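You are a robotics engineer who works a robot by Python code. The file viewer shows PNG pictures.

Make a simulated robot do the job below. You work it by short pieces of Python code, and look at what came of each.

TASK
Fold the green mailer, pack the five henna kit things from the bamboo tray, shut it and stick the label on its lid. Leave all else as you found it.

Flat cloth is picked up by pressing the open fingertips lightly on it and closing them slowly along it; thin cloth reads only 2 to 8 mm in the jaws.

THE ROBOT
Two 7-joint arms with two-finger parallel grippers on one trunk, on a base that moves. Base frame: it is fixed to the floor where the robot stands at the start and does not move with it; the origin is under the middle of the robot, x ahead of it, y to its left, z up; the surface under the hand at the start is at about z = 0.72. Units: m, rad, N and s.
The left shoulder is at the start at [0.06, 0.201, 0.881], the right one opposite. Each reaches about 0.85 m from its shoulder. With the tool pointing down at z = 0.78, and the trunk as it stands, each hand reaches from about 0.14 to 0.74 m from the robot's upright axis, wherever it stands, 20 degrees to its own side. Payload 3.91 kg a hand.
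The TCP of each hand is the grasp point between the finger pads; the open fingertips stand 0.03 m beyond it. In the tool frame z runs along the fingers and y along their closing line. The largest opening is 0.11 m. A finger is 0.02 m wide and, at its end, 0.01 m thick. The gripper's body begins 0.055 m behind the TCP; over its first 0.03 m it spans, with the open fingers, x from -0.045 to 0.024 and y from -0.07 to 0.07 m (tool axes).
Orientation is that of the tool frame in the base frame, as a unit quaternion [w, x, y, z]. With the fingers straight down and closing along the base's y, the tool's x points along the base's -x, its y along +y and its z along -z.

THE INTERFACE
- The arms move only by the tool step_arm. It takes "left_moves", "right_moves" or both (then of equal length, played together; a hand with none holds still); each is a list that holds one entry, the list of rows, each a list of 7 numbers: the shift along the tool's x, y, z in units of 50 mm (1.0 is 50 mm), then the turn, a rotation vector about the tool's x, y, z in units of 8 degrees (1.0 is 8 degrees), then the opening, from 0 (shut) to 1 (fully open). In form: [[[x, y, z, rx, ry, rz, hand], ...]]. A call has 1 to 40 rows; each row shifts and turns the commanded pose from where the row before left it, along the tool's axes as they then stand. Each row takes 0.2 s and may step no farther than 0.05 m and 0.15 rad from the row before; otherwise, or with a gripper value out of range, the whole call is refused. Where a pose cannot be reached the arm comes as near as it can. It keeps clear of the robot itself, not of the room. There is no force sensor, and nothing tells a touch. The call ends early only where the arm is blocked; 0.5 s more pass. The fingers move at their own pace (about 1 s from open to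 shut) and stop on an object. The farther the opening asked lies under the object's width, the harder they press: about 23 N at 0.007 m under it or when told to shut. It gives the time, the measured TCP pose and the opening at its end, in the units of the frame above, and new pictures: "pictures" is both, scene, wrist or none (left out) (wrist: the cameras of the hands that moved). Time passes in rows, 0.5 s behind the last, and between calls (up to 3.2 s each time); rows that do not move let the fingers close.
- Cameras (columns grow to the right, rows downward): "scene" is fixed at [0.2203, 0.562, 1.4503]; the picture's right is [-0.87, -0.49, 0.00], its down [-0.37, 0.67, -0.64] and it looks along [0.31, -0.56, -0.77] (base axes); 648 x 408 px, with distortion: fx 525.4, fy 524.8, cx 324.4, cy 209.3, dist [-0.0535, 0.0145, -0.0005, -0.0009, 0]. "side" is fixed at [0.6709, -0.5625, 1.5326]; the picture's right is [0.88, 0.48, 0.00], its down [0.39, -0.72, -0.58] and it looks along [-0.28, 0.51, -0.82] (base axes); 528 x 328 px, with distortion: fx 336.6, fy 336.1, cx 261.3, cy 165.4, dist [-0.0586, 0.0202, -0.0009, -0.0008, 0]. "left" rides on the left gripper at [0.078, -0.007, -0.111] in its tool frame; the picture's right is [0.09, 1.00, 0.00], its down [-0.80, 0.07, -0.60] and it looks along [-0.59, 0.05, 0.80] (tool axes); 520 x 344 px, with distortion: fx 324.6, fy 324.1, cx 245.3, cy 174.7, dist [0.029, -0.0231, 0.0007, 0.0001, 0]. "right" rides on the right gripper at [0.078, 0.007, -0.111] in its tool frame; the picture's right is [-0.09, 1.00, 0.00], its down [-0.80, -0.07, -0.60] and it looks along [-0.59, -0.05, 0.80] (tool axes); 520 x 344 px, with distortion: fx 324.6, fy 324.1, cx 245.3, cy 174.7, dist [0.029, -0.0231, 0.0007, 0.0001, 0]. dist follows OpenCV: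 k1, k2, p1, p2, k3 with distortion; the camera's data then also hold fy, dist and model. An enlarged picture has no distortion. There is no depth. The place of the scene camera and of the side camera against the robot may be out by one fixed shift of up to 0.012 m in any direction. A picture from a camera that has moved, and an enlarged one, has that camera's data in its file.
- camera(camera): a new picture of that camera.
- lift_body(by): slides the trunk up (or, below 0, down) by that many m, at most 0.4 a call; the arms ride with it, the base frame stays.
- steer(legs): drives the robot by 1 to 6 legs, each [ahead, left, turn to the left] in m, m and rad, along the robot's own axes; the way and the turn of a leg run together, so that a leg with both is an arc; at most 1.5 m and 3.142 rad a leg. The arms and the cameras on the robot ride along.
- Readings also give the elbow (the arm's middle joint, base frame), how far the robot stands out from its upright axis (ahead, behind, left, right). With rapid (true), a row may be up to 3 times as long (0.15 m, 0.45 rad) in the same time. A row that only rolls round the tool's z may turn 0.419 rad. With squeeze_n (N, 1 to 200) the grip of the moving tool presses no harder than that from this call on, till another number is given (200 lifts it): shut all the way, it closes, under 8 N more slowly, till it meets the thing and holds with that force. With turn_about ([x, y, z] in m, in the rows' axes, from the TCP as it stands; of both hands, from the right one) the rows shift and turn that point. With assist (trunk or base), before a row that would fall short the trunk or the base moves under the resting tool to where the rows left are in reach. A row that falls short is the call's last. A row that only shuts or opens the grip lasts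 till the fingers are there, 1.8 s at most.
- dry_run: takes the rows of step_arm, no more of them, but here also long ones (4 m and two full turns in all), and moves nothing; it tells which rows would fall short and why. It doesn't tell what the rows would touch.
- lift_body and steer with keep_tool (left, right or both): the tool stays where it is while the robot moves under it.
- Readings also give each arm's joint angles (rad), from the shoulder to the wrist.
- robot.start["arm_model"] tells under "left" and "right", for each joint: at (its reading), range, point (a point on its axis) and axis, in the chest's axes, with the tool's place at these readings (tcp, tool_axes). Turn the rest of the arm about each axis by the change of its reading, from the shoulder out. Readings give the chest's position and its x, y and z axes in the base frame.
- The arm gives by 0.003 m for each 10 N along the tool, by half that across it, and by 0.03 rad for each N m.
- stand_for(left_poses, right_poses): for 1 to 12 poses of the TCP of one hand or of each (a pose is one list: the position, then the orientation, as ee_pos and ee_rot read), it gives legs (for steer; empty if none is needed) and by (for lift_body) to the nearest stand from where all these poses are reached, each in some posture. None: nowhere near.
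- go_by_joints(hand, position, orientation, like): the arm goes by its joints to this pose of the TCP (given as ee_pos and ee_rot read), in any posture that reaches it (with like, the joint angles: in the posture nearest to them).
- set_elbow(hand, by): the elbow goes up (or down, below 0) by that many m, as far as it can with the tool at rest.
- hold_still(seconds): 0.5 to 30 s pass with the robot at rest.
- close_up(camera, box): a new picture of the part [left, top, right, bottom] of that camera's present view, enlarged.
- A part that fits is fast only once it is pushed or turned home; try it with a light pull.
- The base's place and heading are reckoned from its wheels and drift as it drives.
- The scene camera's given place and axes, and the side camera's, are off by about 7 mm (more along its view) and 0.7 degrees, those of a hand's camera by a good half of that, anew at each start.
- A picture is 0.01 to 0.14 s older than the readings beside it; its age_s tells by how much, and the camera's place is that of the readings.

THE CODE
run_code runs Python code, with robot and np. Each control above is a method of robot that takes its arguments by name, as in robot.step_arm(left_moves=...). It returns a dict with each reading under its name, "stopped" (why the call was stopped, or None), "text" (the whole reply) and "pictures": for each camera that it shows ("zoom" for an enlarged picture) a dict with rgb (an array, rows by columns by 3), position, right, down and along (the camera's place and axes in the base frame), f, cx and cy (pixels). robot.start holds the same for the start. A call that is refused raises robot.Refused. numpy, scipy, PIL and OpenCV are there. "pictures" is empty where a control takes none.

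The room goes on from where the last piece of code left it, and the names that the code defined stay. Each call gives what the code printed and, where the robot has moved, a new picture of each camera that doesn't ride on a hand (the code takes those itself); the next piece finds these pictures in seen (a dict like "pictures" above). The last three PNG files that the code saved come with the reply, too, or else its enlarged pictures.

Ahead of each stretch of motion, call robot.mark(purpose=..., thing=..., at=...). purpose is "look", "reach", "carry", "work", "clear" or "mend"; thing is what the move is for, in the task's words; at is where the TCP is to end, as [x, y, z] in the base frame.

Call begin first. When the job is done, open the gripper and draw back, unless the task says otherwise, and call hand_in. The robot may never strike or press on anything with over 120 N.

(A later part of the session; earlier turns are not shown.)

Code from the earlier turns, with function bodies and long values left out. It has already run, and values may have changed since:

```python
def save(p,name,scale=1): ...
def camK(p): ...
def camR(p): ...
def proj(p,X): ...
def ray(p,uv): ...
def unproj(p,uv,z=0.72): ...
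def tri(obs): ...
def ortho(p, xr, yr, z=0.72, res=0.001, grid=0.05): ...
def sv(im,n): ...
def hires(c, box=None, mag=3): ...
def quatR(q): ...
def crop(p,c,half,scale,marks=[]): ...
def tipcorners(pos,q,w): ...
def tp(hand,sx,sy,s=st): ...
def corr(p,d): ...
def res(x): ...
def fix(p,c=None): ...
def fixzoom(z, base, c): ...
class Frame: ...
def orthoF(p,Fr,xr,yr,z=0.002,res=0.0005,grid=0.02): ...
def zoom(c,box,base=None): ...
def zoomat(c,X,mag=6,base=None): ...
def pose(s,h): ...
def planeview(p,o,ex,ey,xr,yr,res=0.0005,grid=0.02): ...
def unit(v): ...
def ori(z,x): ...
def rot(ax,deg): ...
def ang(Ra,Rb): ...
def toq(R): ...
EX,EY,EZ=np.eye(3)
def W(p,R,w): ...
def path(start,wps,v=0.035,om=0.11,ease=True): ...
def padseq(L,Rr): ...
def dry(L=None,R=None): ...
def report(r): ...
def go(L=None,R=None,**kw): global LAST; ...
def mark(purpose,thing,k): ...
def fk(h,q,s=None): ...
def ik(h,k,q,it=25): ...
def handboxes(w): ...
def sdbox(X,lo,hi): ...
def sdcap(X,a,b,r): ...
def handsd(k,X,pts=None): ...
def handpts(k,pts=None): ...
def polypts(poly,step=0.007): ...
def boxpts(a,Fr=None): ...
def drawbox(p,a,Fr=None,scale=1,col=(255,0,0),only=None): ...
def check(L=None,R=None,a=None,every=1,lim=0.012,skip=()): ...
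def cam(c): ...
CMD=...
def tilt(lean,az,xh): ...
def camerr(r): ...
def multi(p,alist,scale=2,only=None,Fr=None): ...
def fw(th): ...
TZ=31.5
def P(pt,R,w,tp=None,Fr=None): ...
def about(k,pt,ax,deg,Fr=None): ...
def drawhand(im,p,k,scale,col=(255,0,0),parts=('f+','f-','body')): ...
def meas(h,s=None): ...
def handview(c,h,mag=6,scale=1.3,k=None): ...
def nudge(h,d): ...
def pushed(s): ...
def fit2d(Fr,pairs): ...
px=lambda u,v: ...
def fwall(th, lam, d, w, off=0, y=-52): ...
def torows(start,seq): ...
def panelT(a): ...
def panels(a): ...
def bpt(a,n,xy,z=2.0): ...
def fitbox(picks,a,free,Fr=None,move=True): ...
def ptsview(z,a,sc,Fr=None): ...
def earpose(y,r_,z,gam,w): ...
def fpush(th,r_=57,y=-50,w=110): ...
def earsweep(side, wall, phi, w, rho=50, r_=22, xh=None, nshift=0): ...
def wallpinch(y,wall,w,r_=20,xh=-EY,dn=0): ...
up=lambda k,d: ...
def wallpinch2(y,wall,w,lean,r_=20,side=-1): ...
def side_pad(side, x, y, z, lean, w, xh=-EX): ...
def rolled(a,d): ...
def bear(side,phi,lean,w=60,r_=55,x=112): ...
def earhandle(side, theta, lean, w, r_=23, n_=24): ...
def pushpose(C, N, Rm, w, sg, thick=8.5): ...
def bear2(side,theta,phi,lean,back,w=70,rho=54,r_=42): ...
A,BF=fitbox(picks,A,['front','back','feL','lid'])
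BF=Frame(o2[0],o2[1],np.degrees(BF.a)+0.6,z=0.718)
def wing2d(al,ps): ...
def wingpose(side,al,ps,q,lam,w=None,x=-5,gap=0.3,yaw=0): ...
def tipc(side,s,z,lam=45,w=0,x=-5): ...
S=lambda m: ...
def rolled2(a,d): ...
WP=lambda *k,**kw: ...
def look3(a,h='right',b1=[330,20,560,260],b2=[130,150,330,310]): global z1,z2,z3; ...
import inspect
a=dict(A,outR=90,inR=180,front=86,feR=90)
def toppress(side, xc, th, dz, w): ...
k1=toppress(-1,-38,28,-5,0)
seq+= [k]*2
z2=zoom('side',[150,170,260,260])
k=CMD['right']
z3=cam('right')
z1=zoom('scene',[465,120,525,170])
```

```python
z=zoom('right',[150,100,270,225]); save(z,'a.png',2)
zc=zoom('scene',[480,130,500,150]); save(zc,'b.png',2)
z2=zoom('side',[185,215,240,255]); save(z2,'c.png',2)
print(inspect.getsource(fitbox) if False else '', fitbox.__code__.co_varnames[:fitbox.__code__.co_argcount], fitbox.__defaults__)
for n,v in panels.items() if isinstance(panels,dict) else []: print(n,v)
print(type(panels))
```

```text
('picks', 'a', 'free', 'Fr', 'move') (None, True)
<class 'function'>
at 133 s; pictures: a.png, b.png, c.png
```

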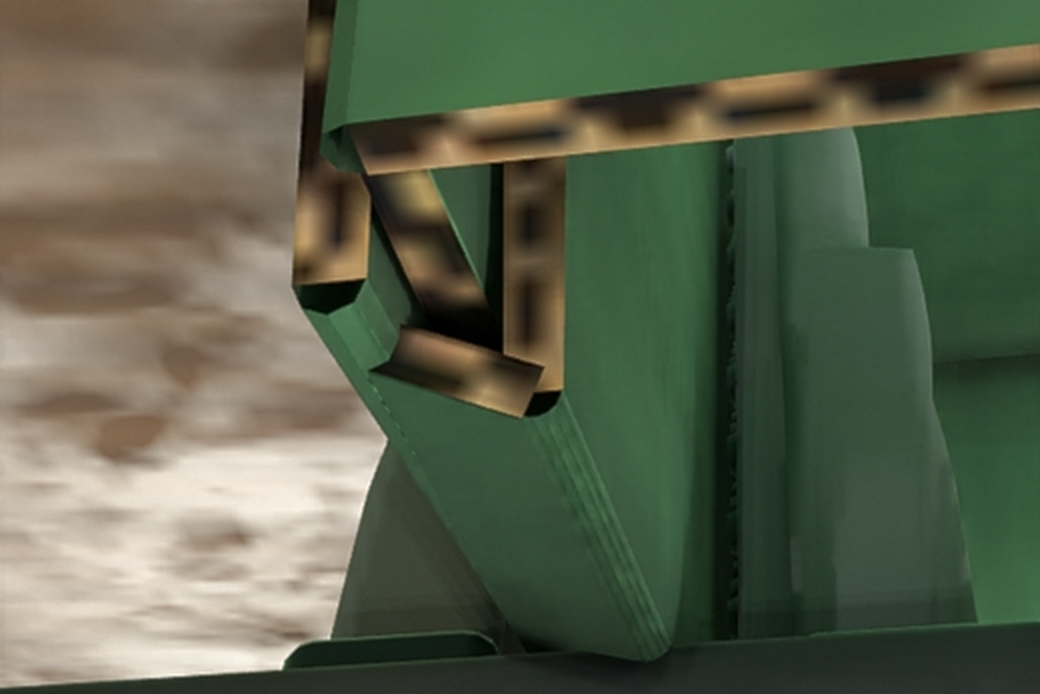

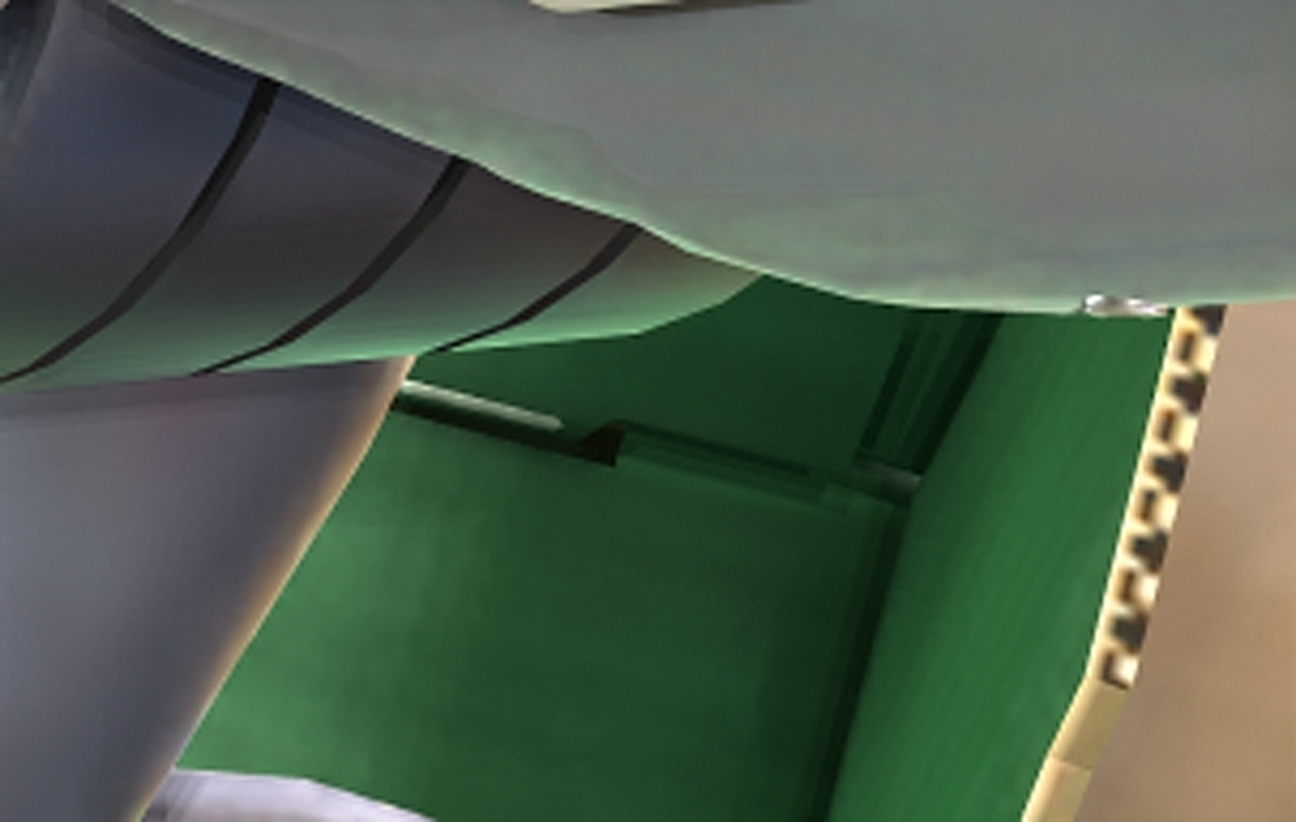

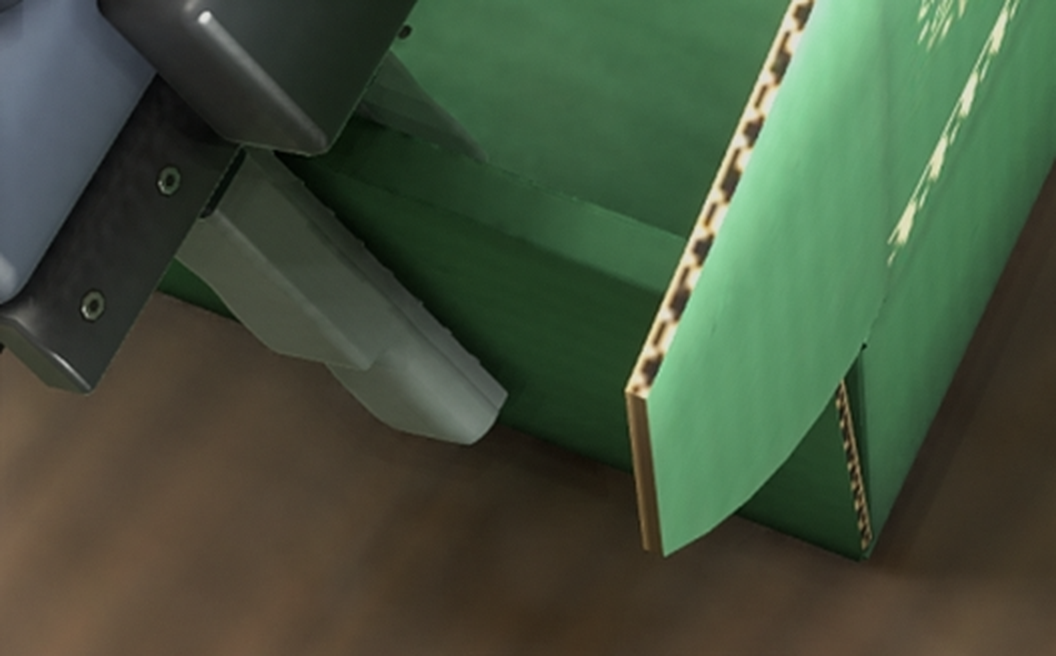

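```python
k=up(CMD['right'],-3)
mark('work','right side wall of the green mailer',k)
go(None,[k]*4,squeeze_n=10)
z=zoom('right',[150,100,270,225]); save(z,'a.png',2)
zc=zoom('scene',[480,130,500,150]); save(zc,'b.png',2)
```

```text
left tip(box mm) [ 46.3 119.7  11.1] err mm [-0.5  2.6  3.8] err deg [-0.3 -0.5  0.3] w 2.4 q [-0.78  0.83 -0.37  1.65 -0.31  0.66  0.8 ]
right tip(box mm) [  21.4 -117.6   18.9] err mm [-0.6 -1.  10.1] err deg [0.4 1.  0.6] w 9.9 q [-0.33  0.43 -0.49  2.03 -0.16  0.22 -0.09]
t 133.4 stopped None chest z 0.8811
at 133 s; pictures: scene, side, a.png, b.png
```

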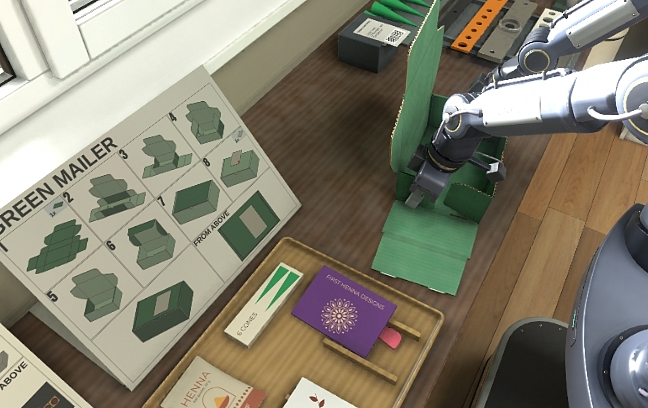

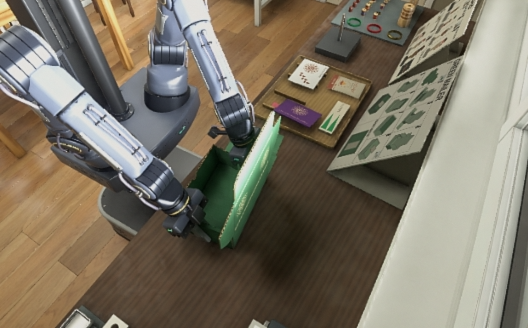

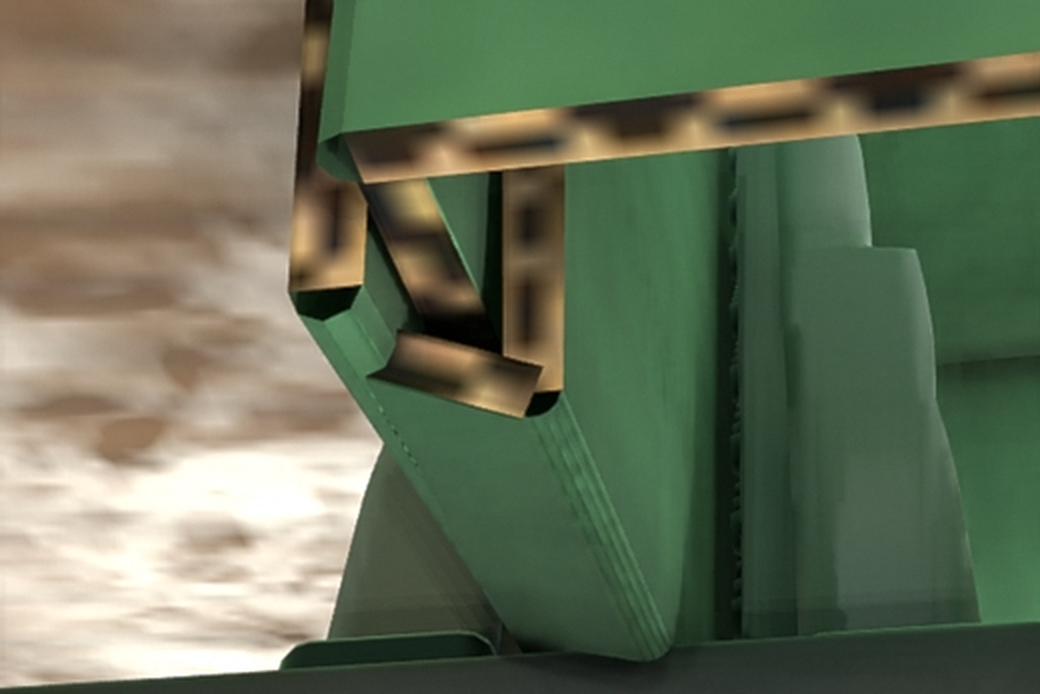

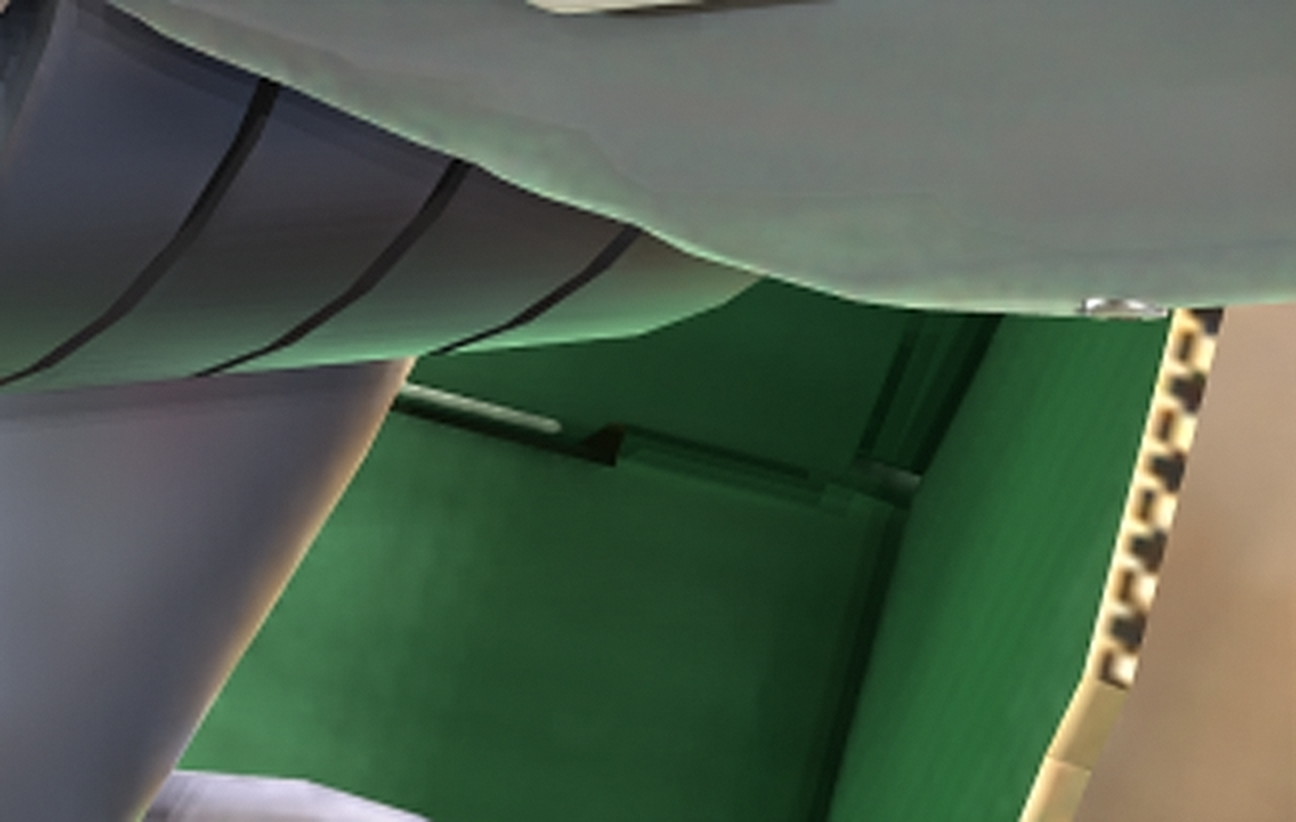

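```python
k=up(CMD['right'],14); k=(k[0],k[1],0.020)
seq=path(CMD['right'],[k],v=0.01); seq+=[k]*3
mark('work','right side wall of the green mailer',k)
go(None,seq,squeeze_n=200)
z=zoom('right',[150,100,270,225]); save(z,'a.png',2)
zc=zoom('scene',[480,130,500,150]); save(zc,'b.png',2)
save(cam('right'),'c.png',2)
```

```text
left tip(box mm) [ 47.4 118.9  11.3] err mm [0.7 1.9 4. ] err deg [-0.4 -0.5  0.1] w 2.4 q [-0.78  0.83 -0.36  1.65 -0.31  0.66  0.8 ]
right tip(box mm) [  22.8 -116.4   22.6] err mm [ 0.5  0.4 -0.3] err deg [0.3 0.3 0.2] w 20.1 q [-0.37  0.42 -0.52  2.04 -0.16  0.22 -0.07]
t 134.5 stopped None chest z 0.8806
at 135 s; pictures: scene, side, a.png, b.png, c.png
```

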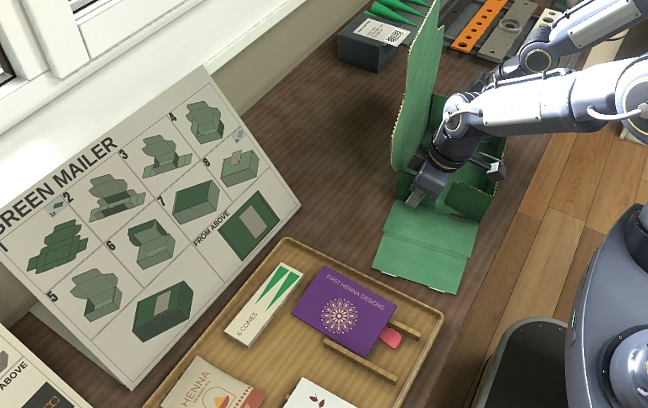

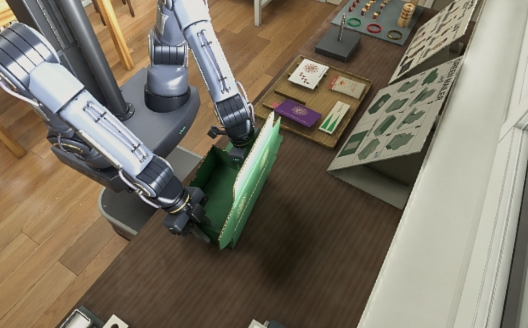

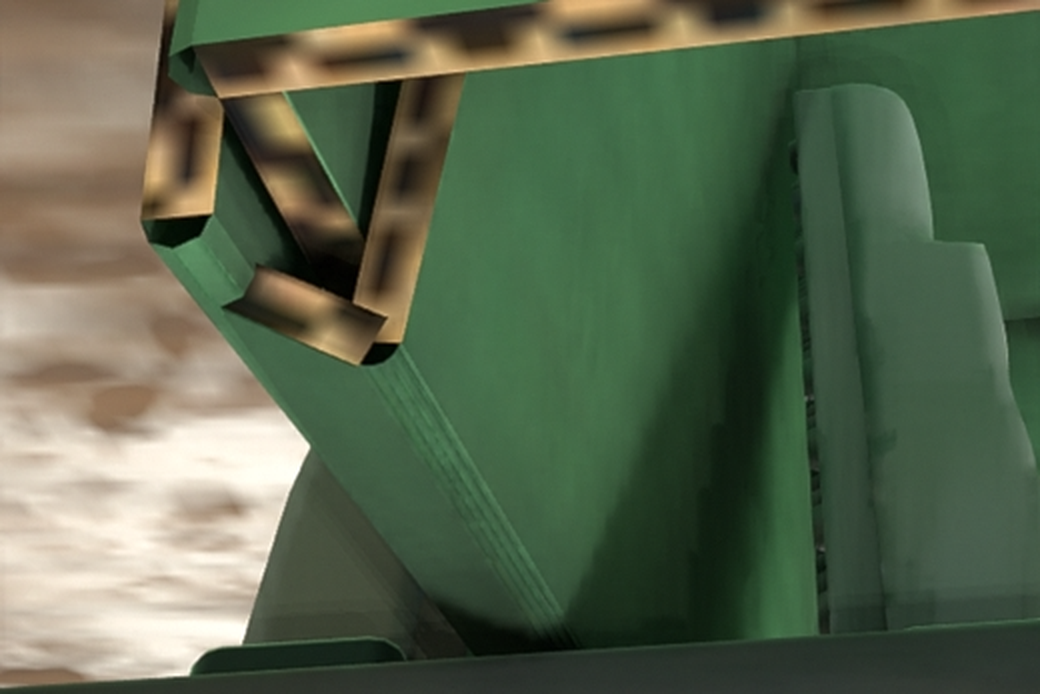

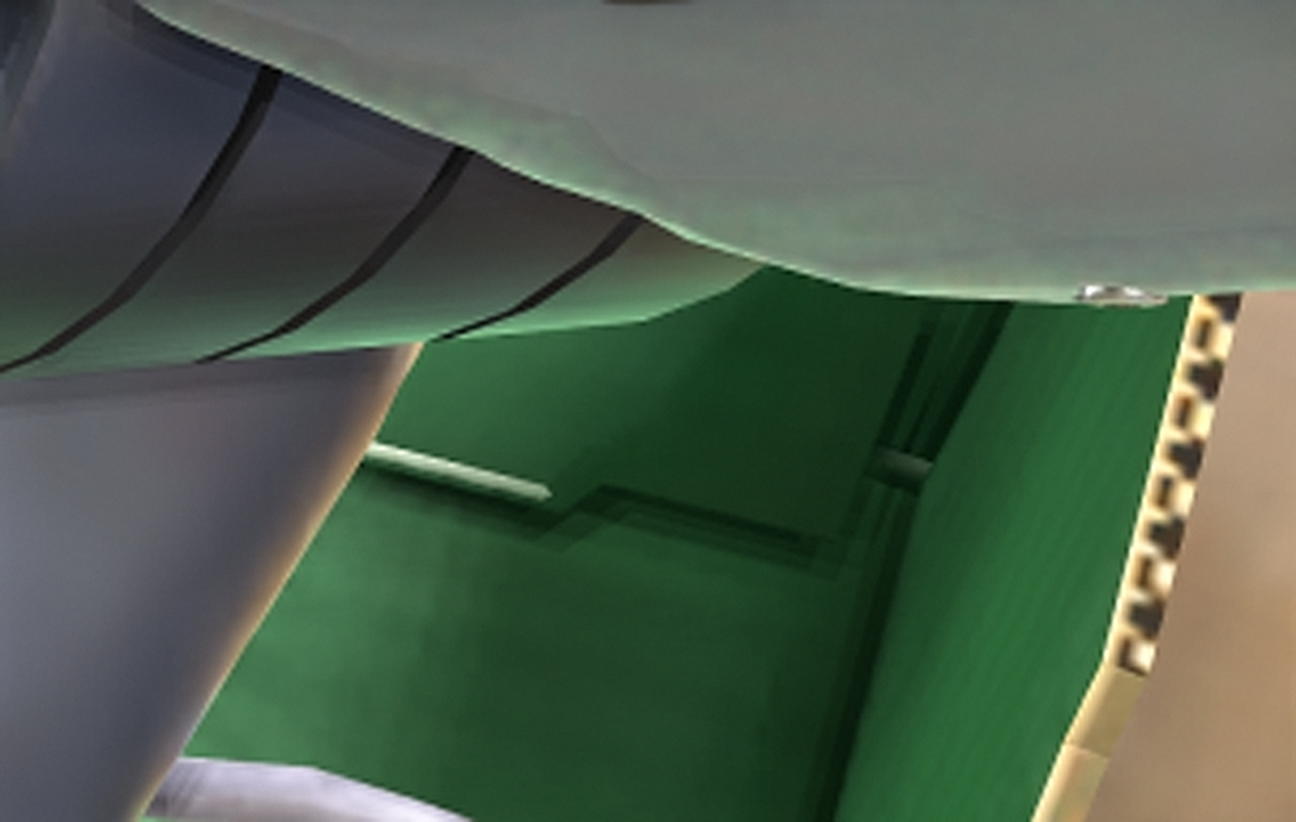

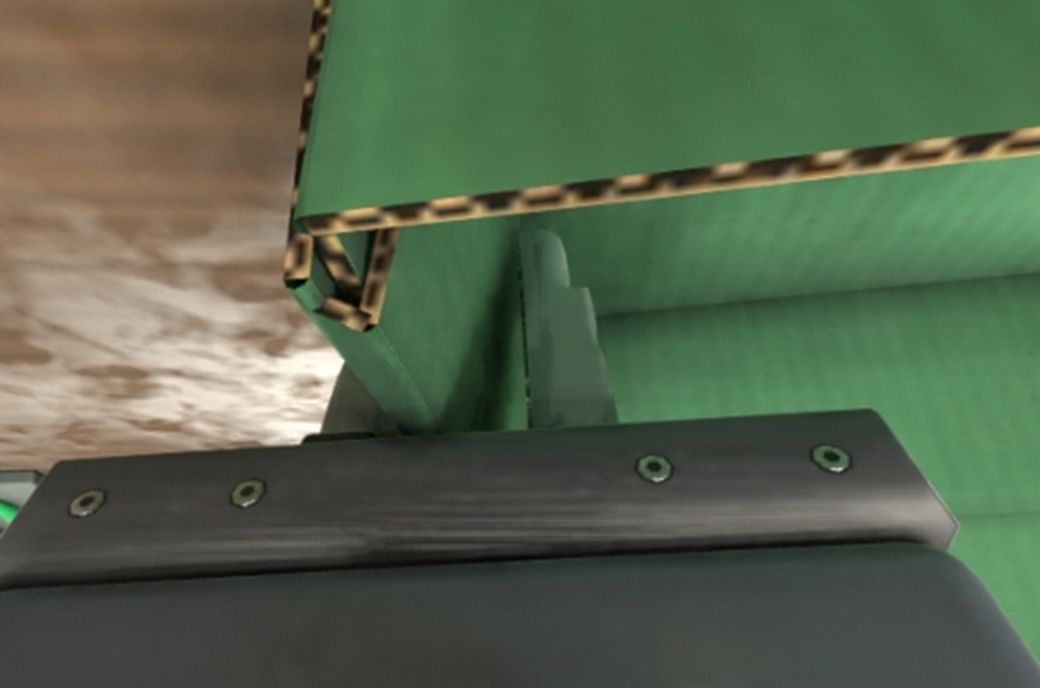

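```python
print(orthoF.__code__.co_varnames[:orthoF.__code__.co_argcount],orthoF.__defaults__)
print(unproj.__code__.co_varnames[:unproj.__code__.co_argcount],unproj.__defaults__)
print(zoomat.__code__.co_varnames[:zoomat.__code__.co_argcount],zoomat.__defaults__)
zs=zoomat('scene',BF.w(np.array([-41,116,2.5])/1000),14); save(zs,'a.png',2)
zt=zoomat('scene',BF.w(np.array([-41,280,2.5])/1000),14); save(zt,'b.png',2)
zl=zoom('left',[190,30,290,130]); save(zl,'c.png',2)
```

```text
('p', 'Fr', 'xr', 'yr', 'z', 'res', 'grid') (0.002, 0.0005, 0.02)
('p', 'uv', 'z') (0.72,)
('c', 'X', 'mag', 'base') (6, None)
at 135 s; pictures: a.png, b.png, c.png
```

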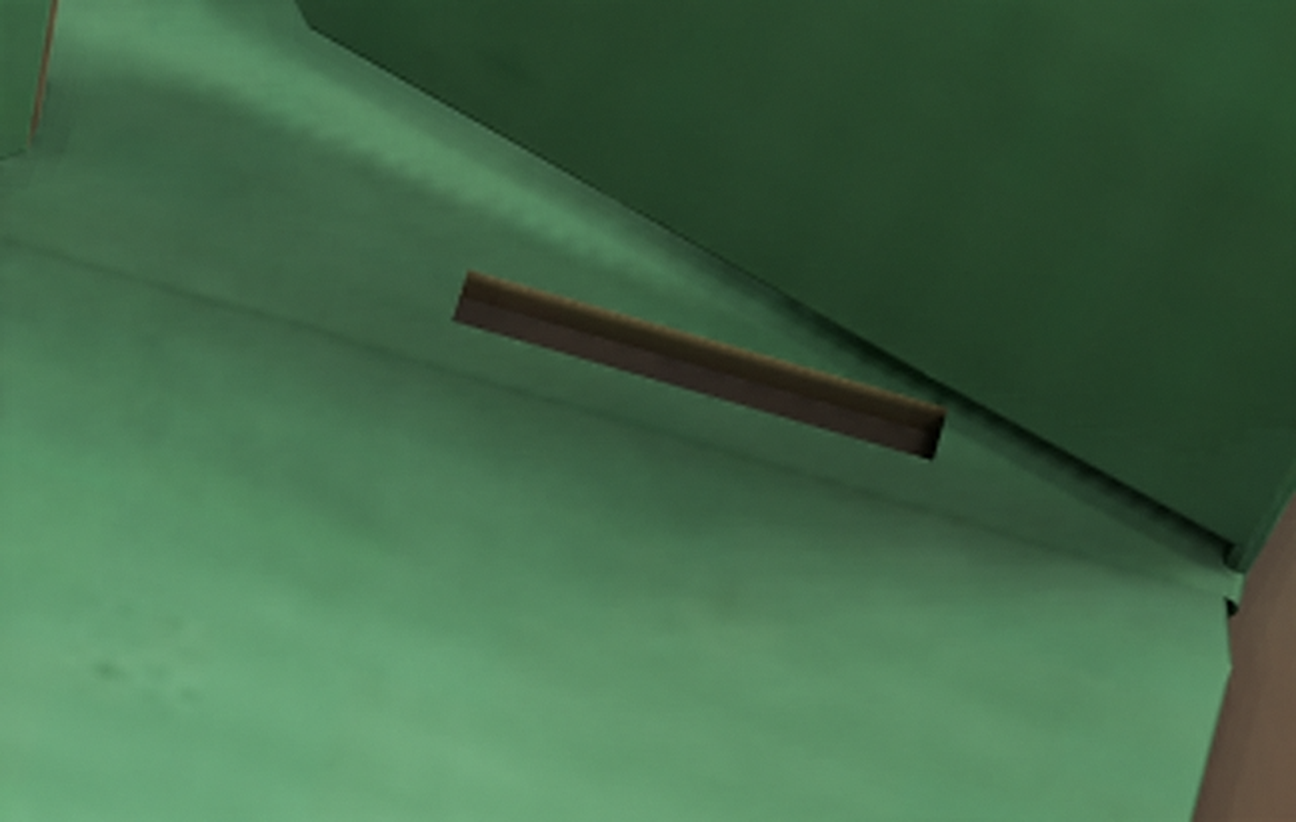

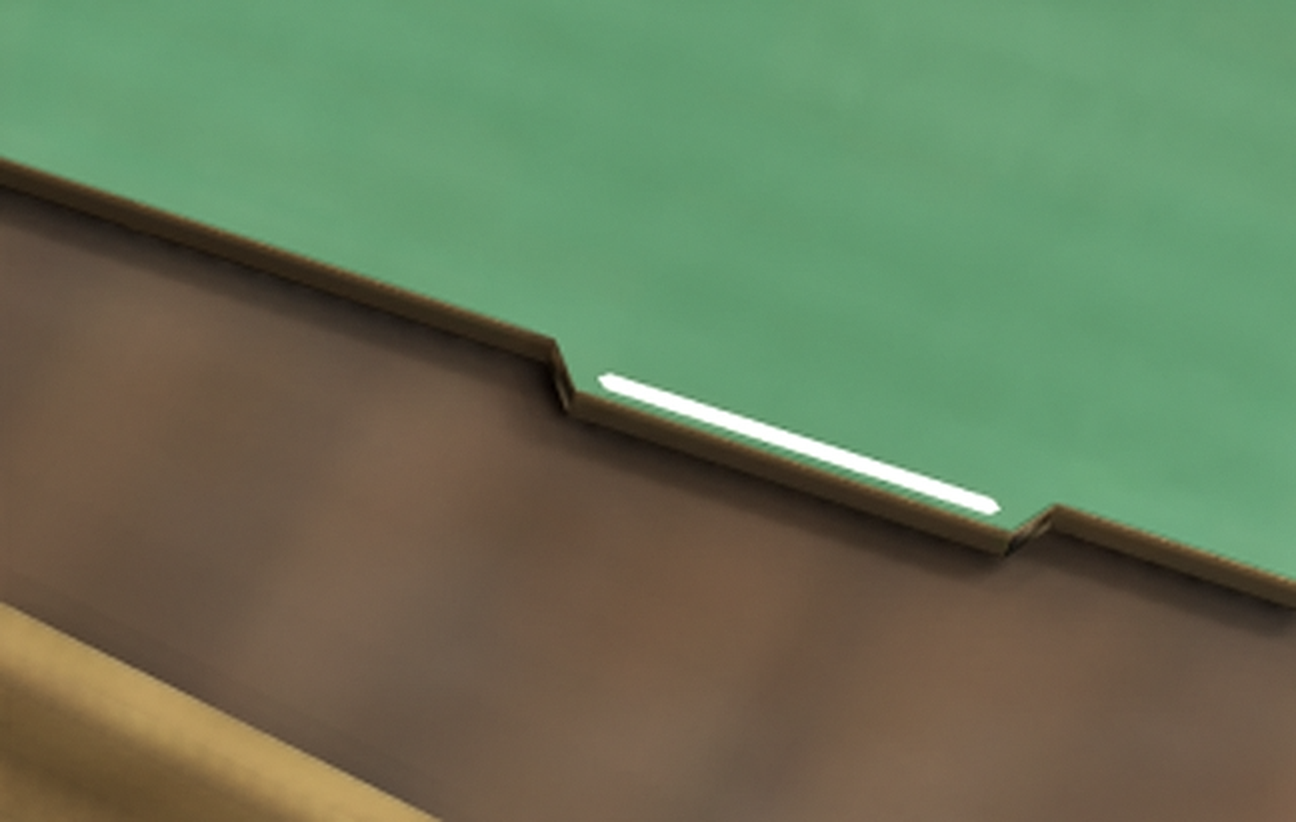

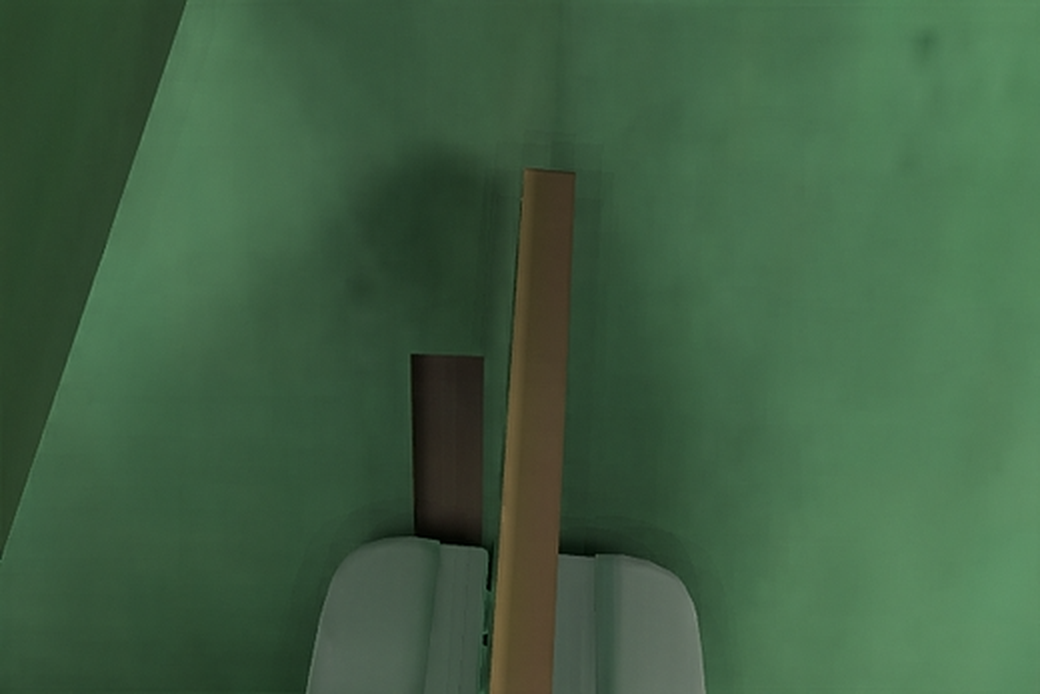

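```python
def U(p,uv,z,sc=2): return np.round(BF.l(unproj(p,np.array(uv,float)/sc,0.718+z/1000))*1000,1)
for n,uv in dict(slot_far_b=(468,271),slot_near_b=(453,320),slot_far_f=(946,410),slot_near_f=(932,461),crease1=(5,240),crease2=(600,418),crease3=(1180,587),floorcorner=(1243,597)).items(): print(n,U(zs,uv,2.5))
print('slot bottom far', U(zs,(465,297),0))
for n,uv in dict(edge1=(0,158),tabroot=(555,339),tabtip=(575,391),tabtip2=(1008,533),tabroot2=(1057,505),white1=(600,379),white2=(998,509)).items(): print(n,U(zt,uv,2.5))
print('edge bottom',U(zt,(0,185),0))
for n,uv in dict(slot_in=(411,354),slot_out=(485,357),crease=(557,100)).items(): print(n,U(zl,uv,2.5))
zu=zoomat('scene',BF.w(np.array([-65,200,2.5])/1000),14); save(zu,'a.png',2)
```

```text
slot_far_b [[-25.3 108.6   2.5]]
slot_near_b [[-25.5 113.2   2.5]]
slot_far_f [[-57.5 107.2   2.5]]
slot_near_f [[-57.7 112.    2.5]]
crease1 [[  3.8 118.8   2.5]]
crease2 [[-36.7 117.5   2.5]]
crease3 [[-75.3 115.8   2.5]]
floorcorner [[-79.3 114.9   2.5]]
slot bottom far [[-25.6 108.6   0. ]]
edge1 [[  0.7 278.1   2.5]]
tabroot [[-33.5 276.6   2.5]]
tabtip [[-35.6 279.6   2.5]]
tabtip2 [[-61.8 278.5   2.5]]
tabroot2 [[-63.9 275.4   2.5]]
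white1 [[-36.7 278.2   2.5]]
white2 [[-60.8 277.1   2.5]]
edge bottom [[  0.3 278.2   0. ]]
slot_in [[ 28.3 109.9   2.5]]
slot_out [[ 28.  114.6   2.5]]
crease [[  9.6 117.8   2.5]]
at 135 s; pictures: a.png
```

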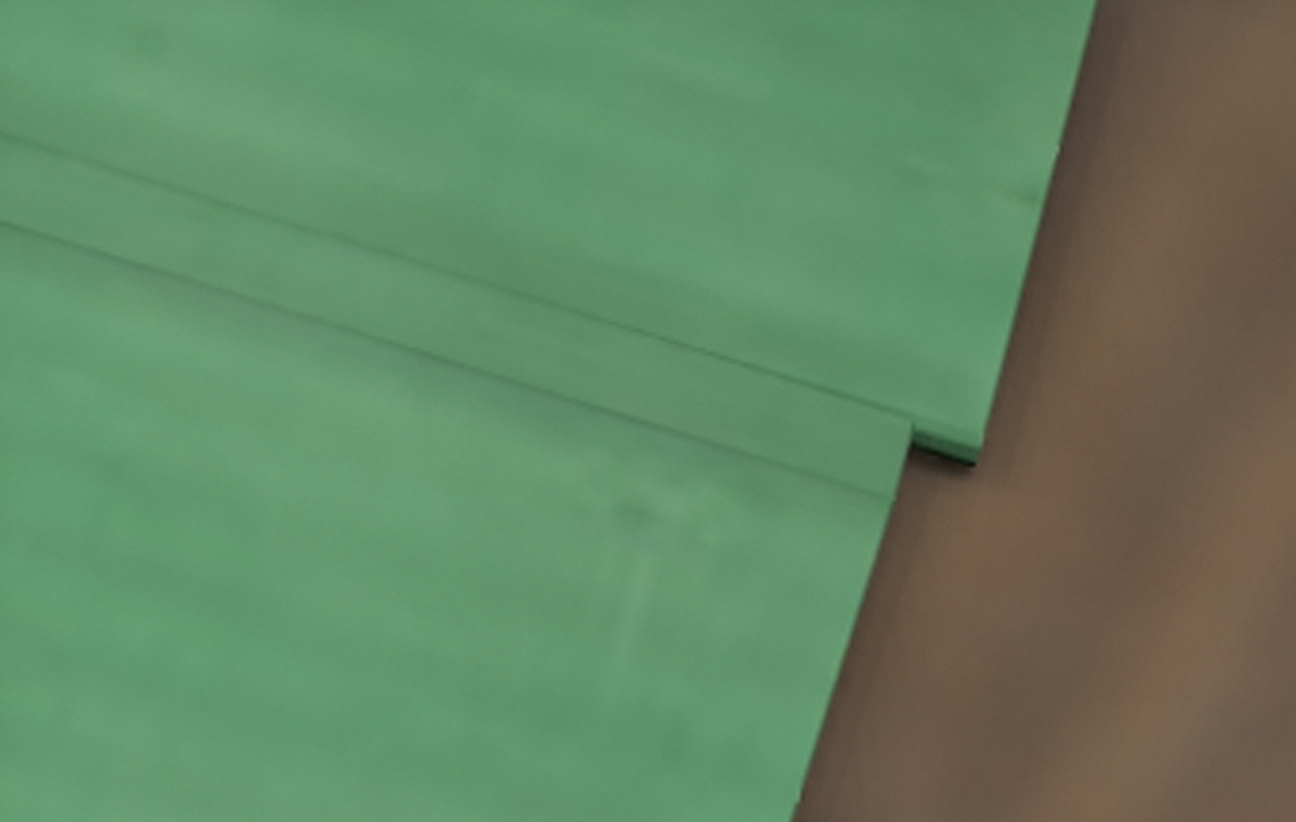

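```python
for n,uv in dict(s1a=(0,135),s1b=(912,423),s2a=(0,222),s2b=(892,498),corner=(982,445)).items(): print(n,U(zu,uv,2.5))
```

```text
s1a [[-20.2 195.7   2.5]]
s1b [[-78.7 193.8   2.5]]
s2a [[-22.1 202.4   2.5]]
s2b [[-79.  199.9   2.5]]
corner [[-83.1 193.6   2.5]]
at 135 s; pictures: none, as the robot has not moved
```

```python
za=zoom('scene',[420,165,510,235]); save(za,'a.png',2)
zb=zoom('scene',[360,185,490,305]); save(zb,'b.png',2)
zc=zoom('side',[175,125,255,205]); save(zc,'c.png',2)
pn=panels(dict(A,outR=90,inR=180))
print(type(pn)); 
for k_,v in (pn.items() if isinstance(pn,dict) else enumerate(pn)):
    print(k_, np.round(np.array(v)*1000,1).tolist() if not isinstance(v,tuple) else v)
```

```text
<class 'dict'>
base [[-77000.0, -120000.0, 1250.0], [77000.0, -120000.0, 1250.0], [77000.0, 120000.0, 1250.0], [-77000.0, 120000.0, 1250.0]]
front [[-77000.0, -117000.0, 1250.0], [-77000.0, 117000.0, 1250.0], [-93563.7, 117000.0, 76959.3], [-93563.7, -117000.0, 76959.3]]
back [[77000.0, -117000.0, 1250.0], [77000.0, 117000.0, 1250.0], [79041.8, 117000.0, 79223.3], [79041.8, -117000.0, 79223.3]]
lid [[79041.8, -110000.0, 79223.3], [79041.8, 110000.0, 79223.3], [88321.2, 110000.0, 230939.8], [88321.2, -110000.0, 230939.8]]
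tuck [[88321.2, -105000.0, 230939.8], [88321.2, 105000.0, 230939.8], [91556.8, 105000.0, 283840.9], [92350.4, 99000.0, 296816.7], [92716.7, 86000.0, 302805.5], [92716.7, -86000.0, 302805.5], [92350.4, -99000.0, 296816.7], [91556.8, -105000.0, 283840.9]]
feL [[-77641.2, 117000.0, 4180.7], [-10483.5, 103810.1, 18873.5], [-7980.6, 103150.6, 23515.7], [-19308.0, 103150.6, 75291.0], [-46551.0, 107955.5, 82638.3], [-93243.1, 117000.0, 75493.9]]
beL [[77078.5, 117000.0, 4249.0], [7102.5, 117000.0, 6081.4], [3708.4, 117000.0, 10171.6], [5095.8, 117000.0, 63153.4], [30927.4, 117000.0, 75481.5], [78989.4, 117000.0, 77224.0]]
dustL [[79224.9, 109500.0, 82217.7], [79652.3, 132000.0, 89204.6], [80445.9, 149000.0, 102180.4], [81789.0, 166000.0, 124139.3], [83132.1, 178300.0, 146098.3], [86404.3, 178300.0, 199598.3], [87893.8, 109500.0, 223952.8]]
outL [[-78000.0, 120000.0, 1250.0], [78000.0, 120000.0, 1250.0], [78000.0, 199000.0, 1250.0], [-78000.0, 199000.0, 1250.0]]
spL [[-75000.0, 199000.0, 1250.0], [75000.0, 199000.0, 1250.0], [75000.0, 205000.0, 1250.0], [-75000.0, 205000.0, 1250.0]]
inL [[-74500.0, 205000.0, 1250.0], [74500.0, 205000.0, 1250.0], [71000.0, 281000.0, 1250.0], [-71000.0, 281000.0, 1250.0]]
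feR [[-77641.2, -117000.0, 4180.7], [-9633.2, -109683.0, 19059.5], [-7087.7, -109317.2, 23711.0], [-18415.2, -109317.2, 75486.4], [-45967.9, -111982.6, 82765.9], [-93243.1, -117000.0, 75493.9]]
beR [[77078.5, -117000.0, 4249.0], [7145.1, -119443.0, 6080.2], [3753.2, -119565.1, 10170.4], [5140.6, -119565.1, 63152.3], [30956.6, -118675.2, 75480.7], [78989.4, -117000.0, 77224.0]]
dustR [[79224.9, -109500.0, 82217.7], [79652.3, -132000.0, 89204.6], [80445.9, -149000.0, 102180.4], [81789.0, -166000.0, 124139.3], [83132.1, -178300.0, 146098.3], [86404.3, -178300.0, 199598.3], [87893.8, -109500.0, 223952.8]]
outR [[-78000.0, -120000.0, 1250.0], [78000.0, -120000.0, 1250.0], [78000.0, -120000.0, 80250.0], [-78000.0, -120000.0, 80250.0]]
spR [[-75000.0, -120000.0, 80250.0], [75000.0, -120000.0, 80250.0], [75000.0, -114000.0, 80250.0], [-75000.0, -114000.0, 80250.0]]
inR [[-74500.0, -114000.0, 80250.0], [74500.0, -114000.0, 80250.0], [71000.0, -114000.0, 4250.0], [-71000.0, -114000.0, 4250.0]]
at 135 s; pictures: a.png, b.png, c.png
```

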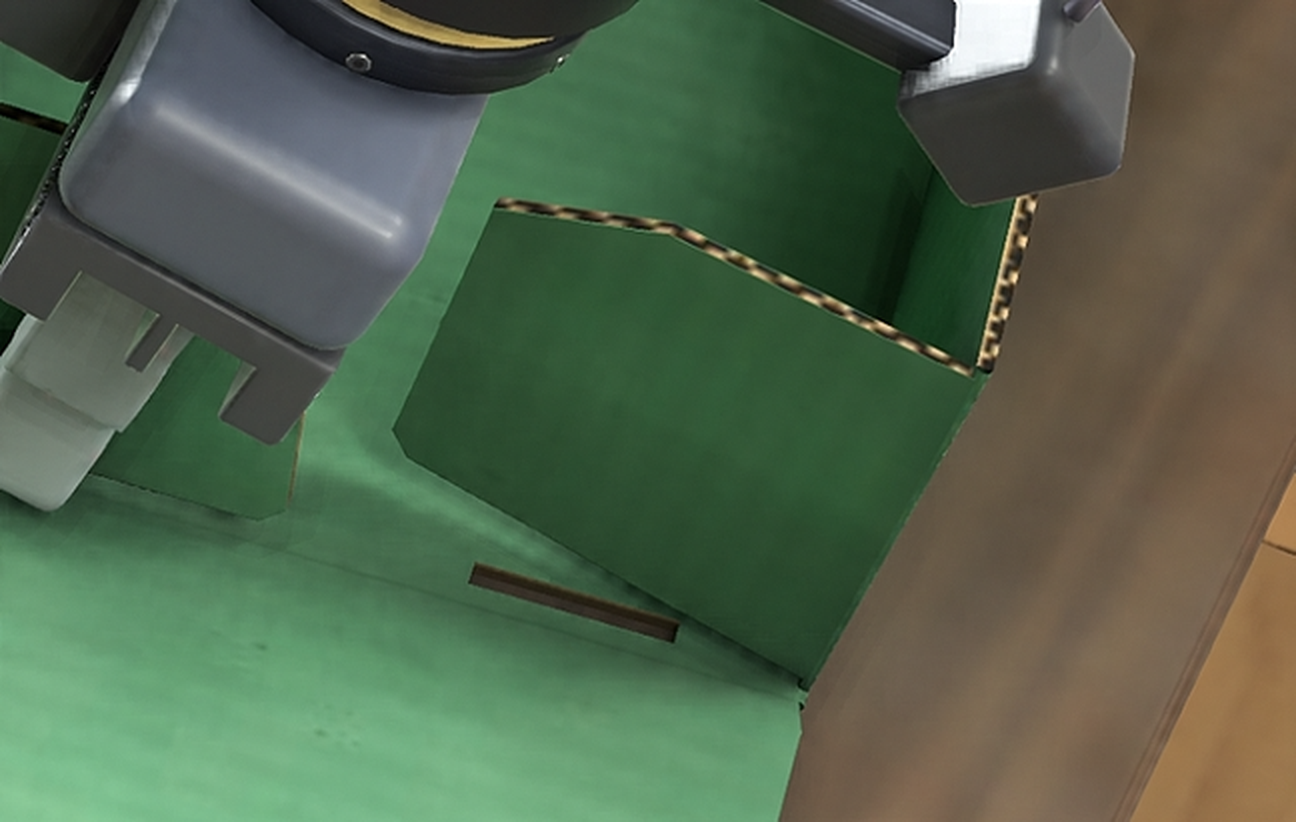

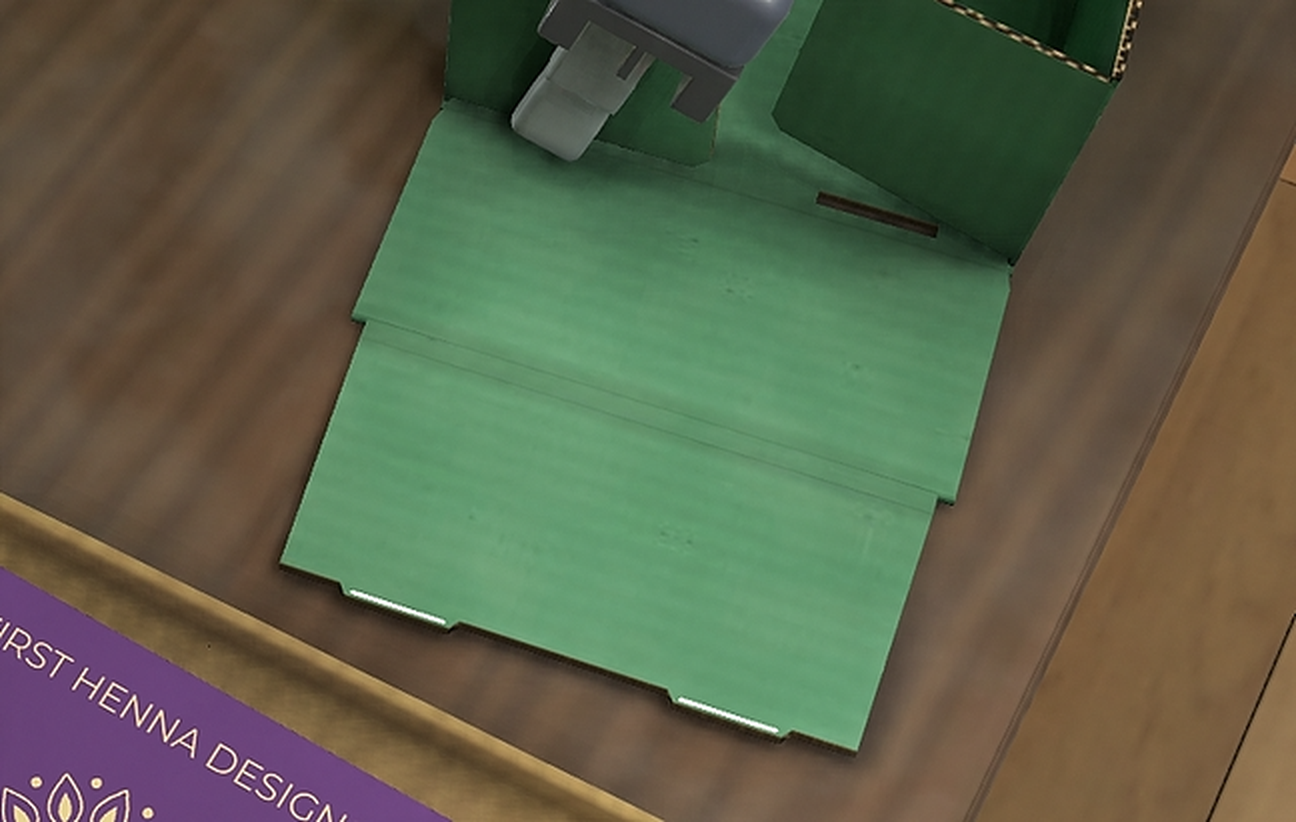

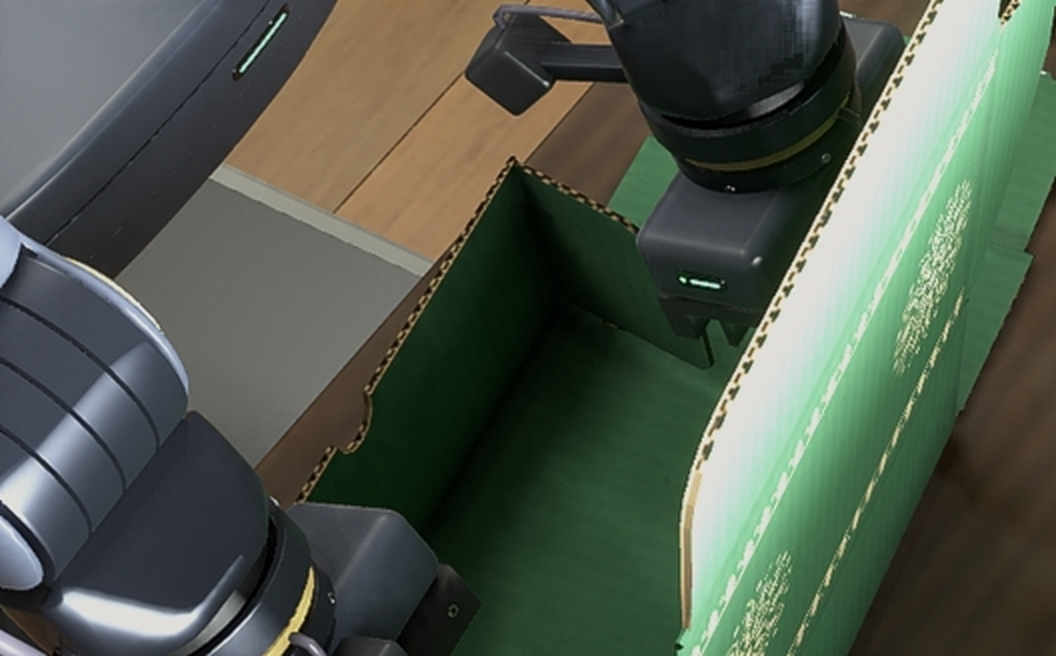

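```python
pts=[U(zb,uv,2.5)[0] for uv in ((352,317),(956,497),(281,562),(858,748),(443,108),(1011,273))]
print(np.array(pts))
d=np.mean([pts[0]-pts[1],pts[2]-pts[3]],0); yaw=np.degrees(np.arctan2(d[1],d[0])); print('yaw',yaw)
mid=(pts[0]+pts[1])/2; n=np.array([-np.sin(np.radians(yaw)),np.cos(np.radians(yaw)),0])
c=mid-197.8*n; print('centre',c)
cw=BF.w(np.array([c[0],c[1],0])/1000); print(cw, BF.__dict__)
BF0=BF
BF1=Frame(cw[0],cw[1],4.58+yaw); print(BF1.__dict__)
def UF(p,uv,z,Fr,sc=2): return np.round(Fr.l(unproj(p,np.array(uv,float)/sc,0.718+z/1000))*1000,1)
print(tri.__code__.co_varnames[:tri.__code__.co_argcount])
for z in (76,78,80): print(z,UF(za,(985,372),z,BF1),UF(zc,(514,160),z,BF1))
```

```text
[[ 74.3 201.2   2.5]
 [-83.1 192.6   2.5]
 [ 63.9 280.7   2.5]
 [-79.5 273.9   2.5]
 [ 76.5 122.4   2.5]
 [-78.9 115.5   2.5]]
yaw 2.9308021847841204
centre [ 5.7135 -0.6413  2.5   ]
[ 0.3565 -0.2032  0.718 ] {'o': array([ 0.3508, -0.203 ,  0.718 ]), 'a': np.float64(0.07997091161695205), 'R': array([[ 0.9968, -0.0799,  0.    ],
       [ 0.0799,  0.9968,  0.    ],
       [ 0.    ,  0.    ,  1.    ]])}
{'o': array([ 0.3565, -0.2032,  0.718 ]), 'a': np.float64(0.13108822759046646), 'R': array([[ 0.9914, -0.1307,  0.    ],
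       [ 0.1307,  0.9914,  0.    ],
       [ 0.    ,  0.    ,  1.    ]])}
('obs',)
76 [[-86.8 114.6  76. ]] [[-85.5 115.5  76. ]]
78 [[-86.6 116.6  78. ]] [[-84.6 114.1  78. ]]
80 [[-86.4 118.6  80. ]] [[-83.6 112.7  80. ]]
at 135 s; pictures: none, as the robot has not moved
```

```python
BF=BF1
a=dict(A,outR=90,inR=172,front=83.3,feR=91,feL=99,back=88.5); A.update(a)
z3=cam('right'); sv(drawbox(z3,a,scale=2),'a.png')
z4=cam('left'); sv(drawbox(z4,a,scale=2),'b.png')
sv(drawbox(za,a,scale=2),'c.png')
for h in ('left','right'):
    p,R,w=CMD[h]; print(h,np.round(BF.l(p+R@[0,0,TZ/1000])*1000,1),np.round(BF.R.T@R,3).tolist())
```

```text
left [ 47.2 115.6   5.7] [[-0.962, 0.059, 0.267], [0.059, 0.998, -0.009], [-0.267, 0.007, -0.964]]
right [  11.4 -117.1   21.7] [[-0.882, 0.051, 0.469], [0.045, 0.999, -0.024], [-0.469, -0.0, -0.883]]
at 135 s; pictures: a.png, b.png, c.png
```

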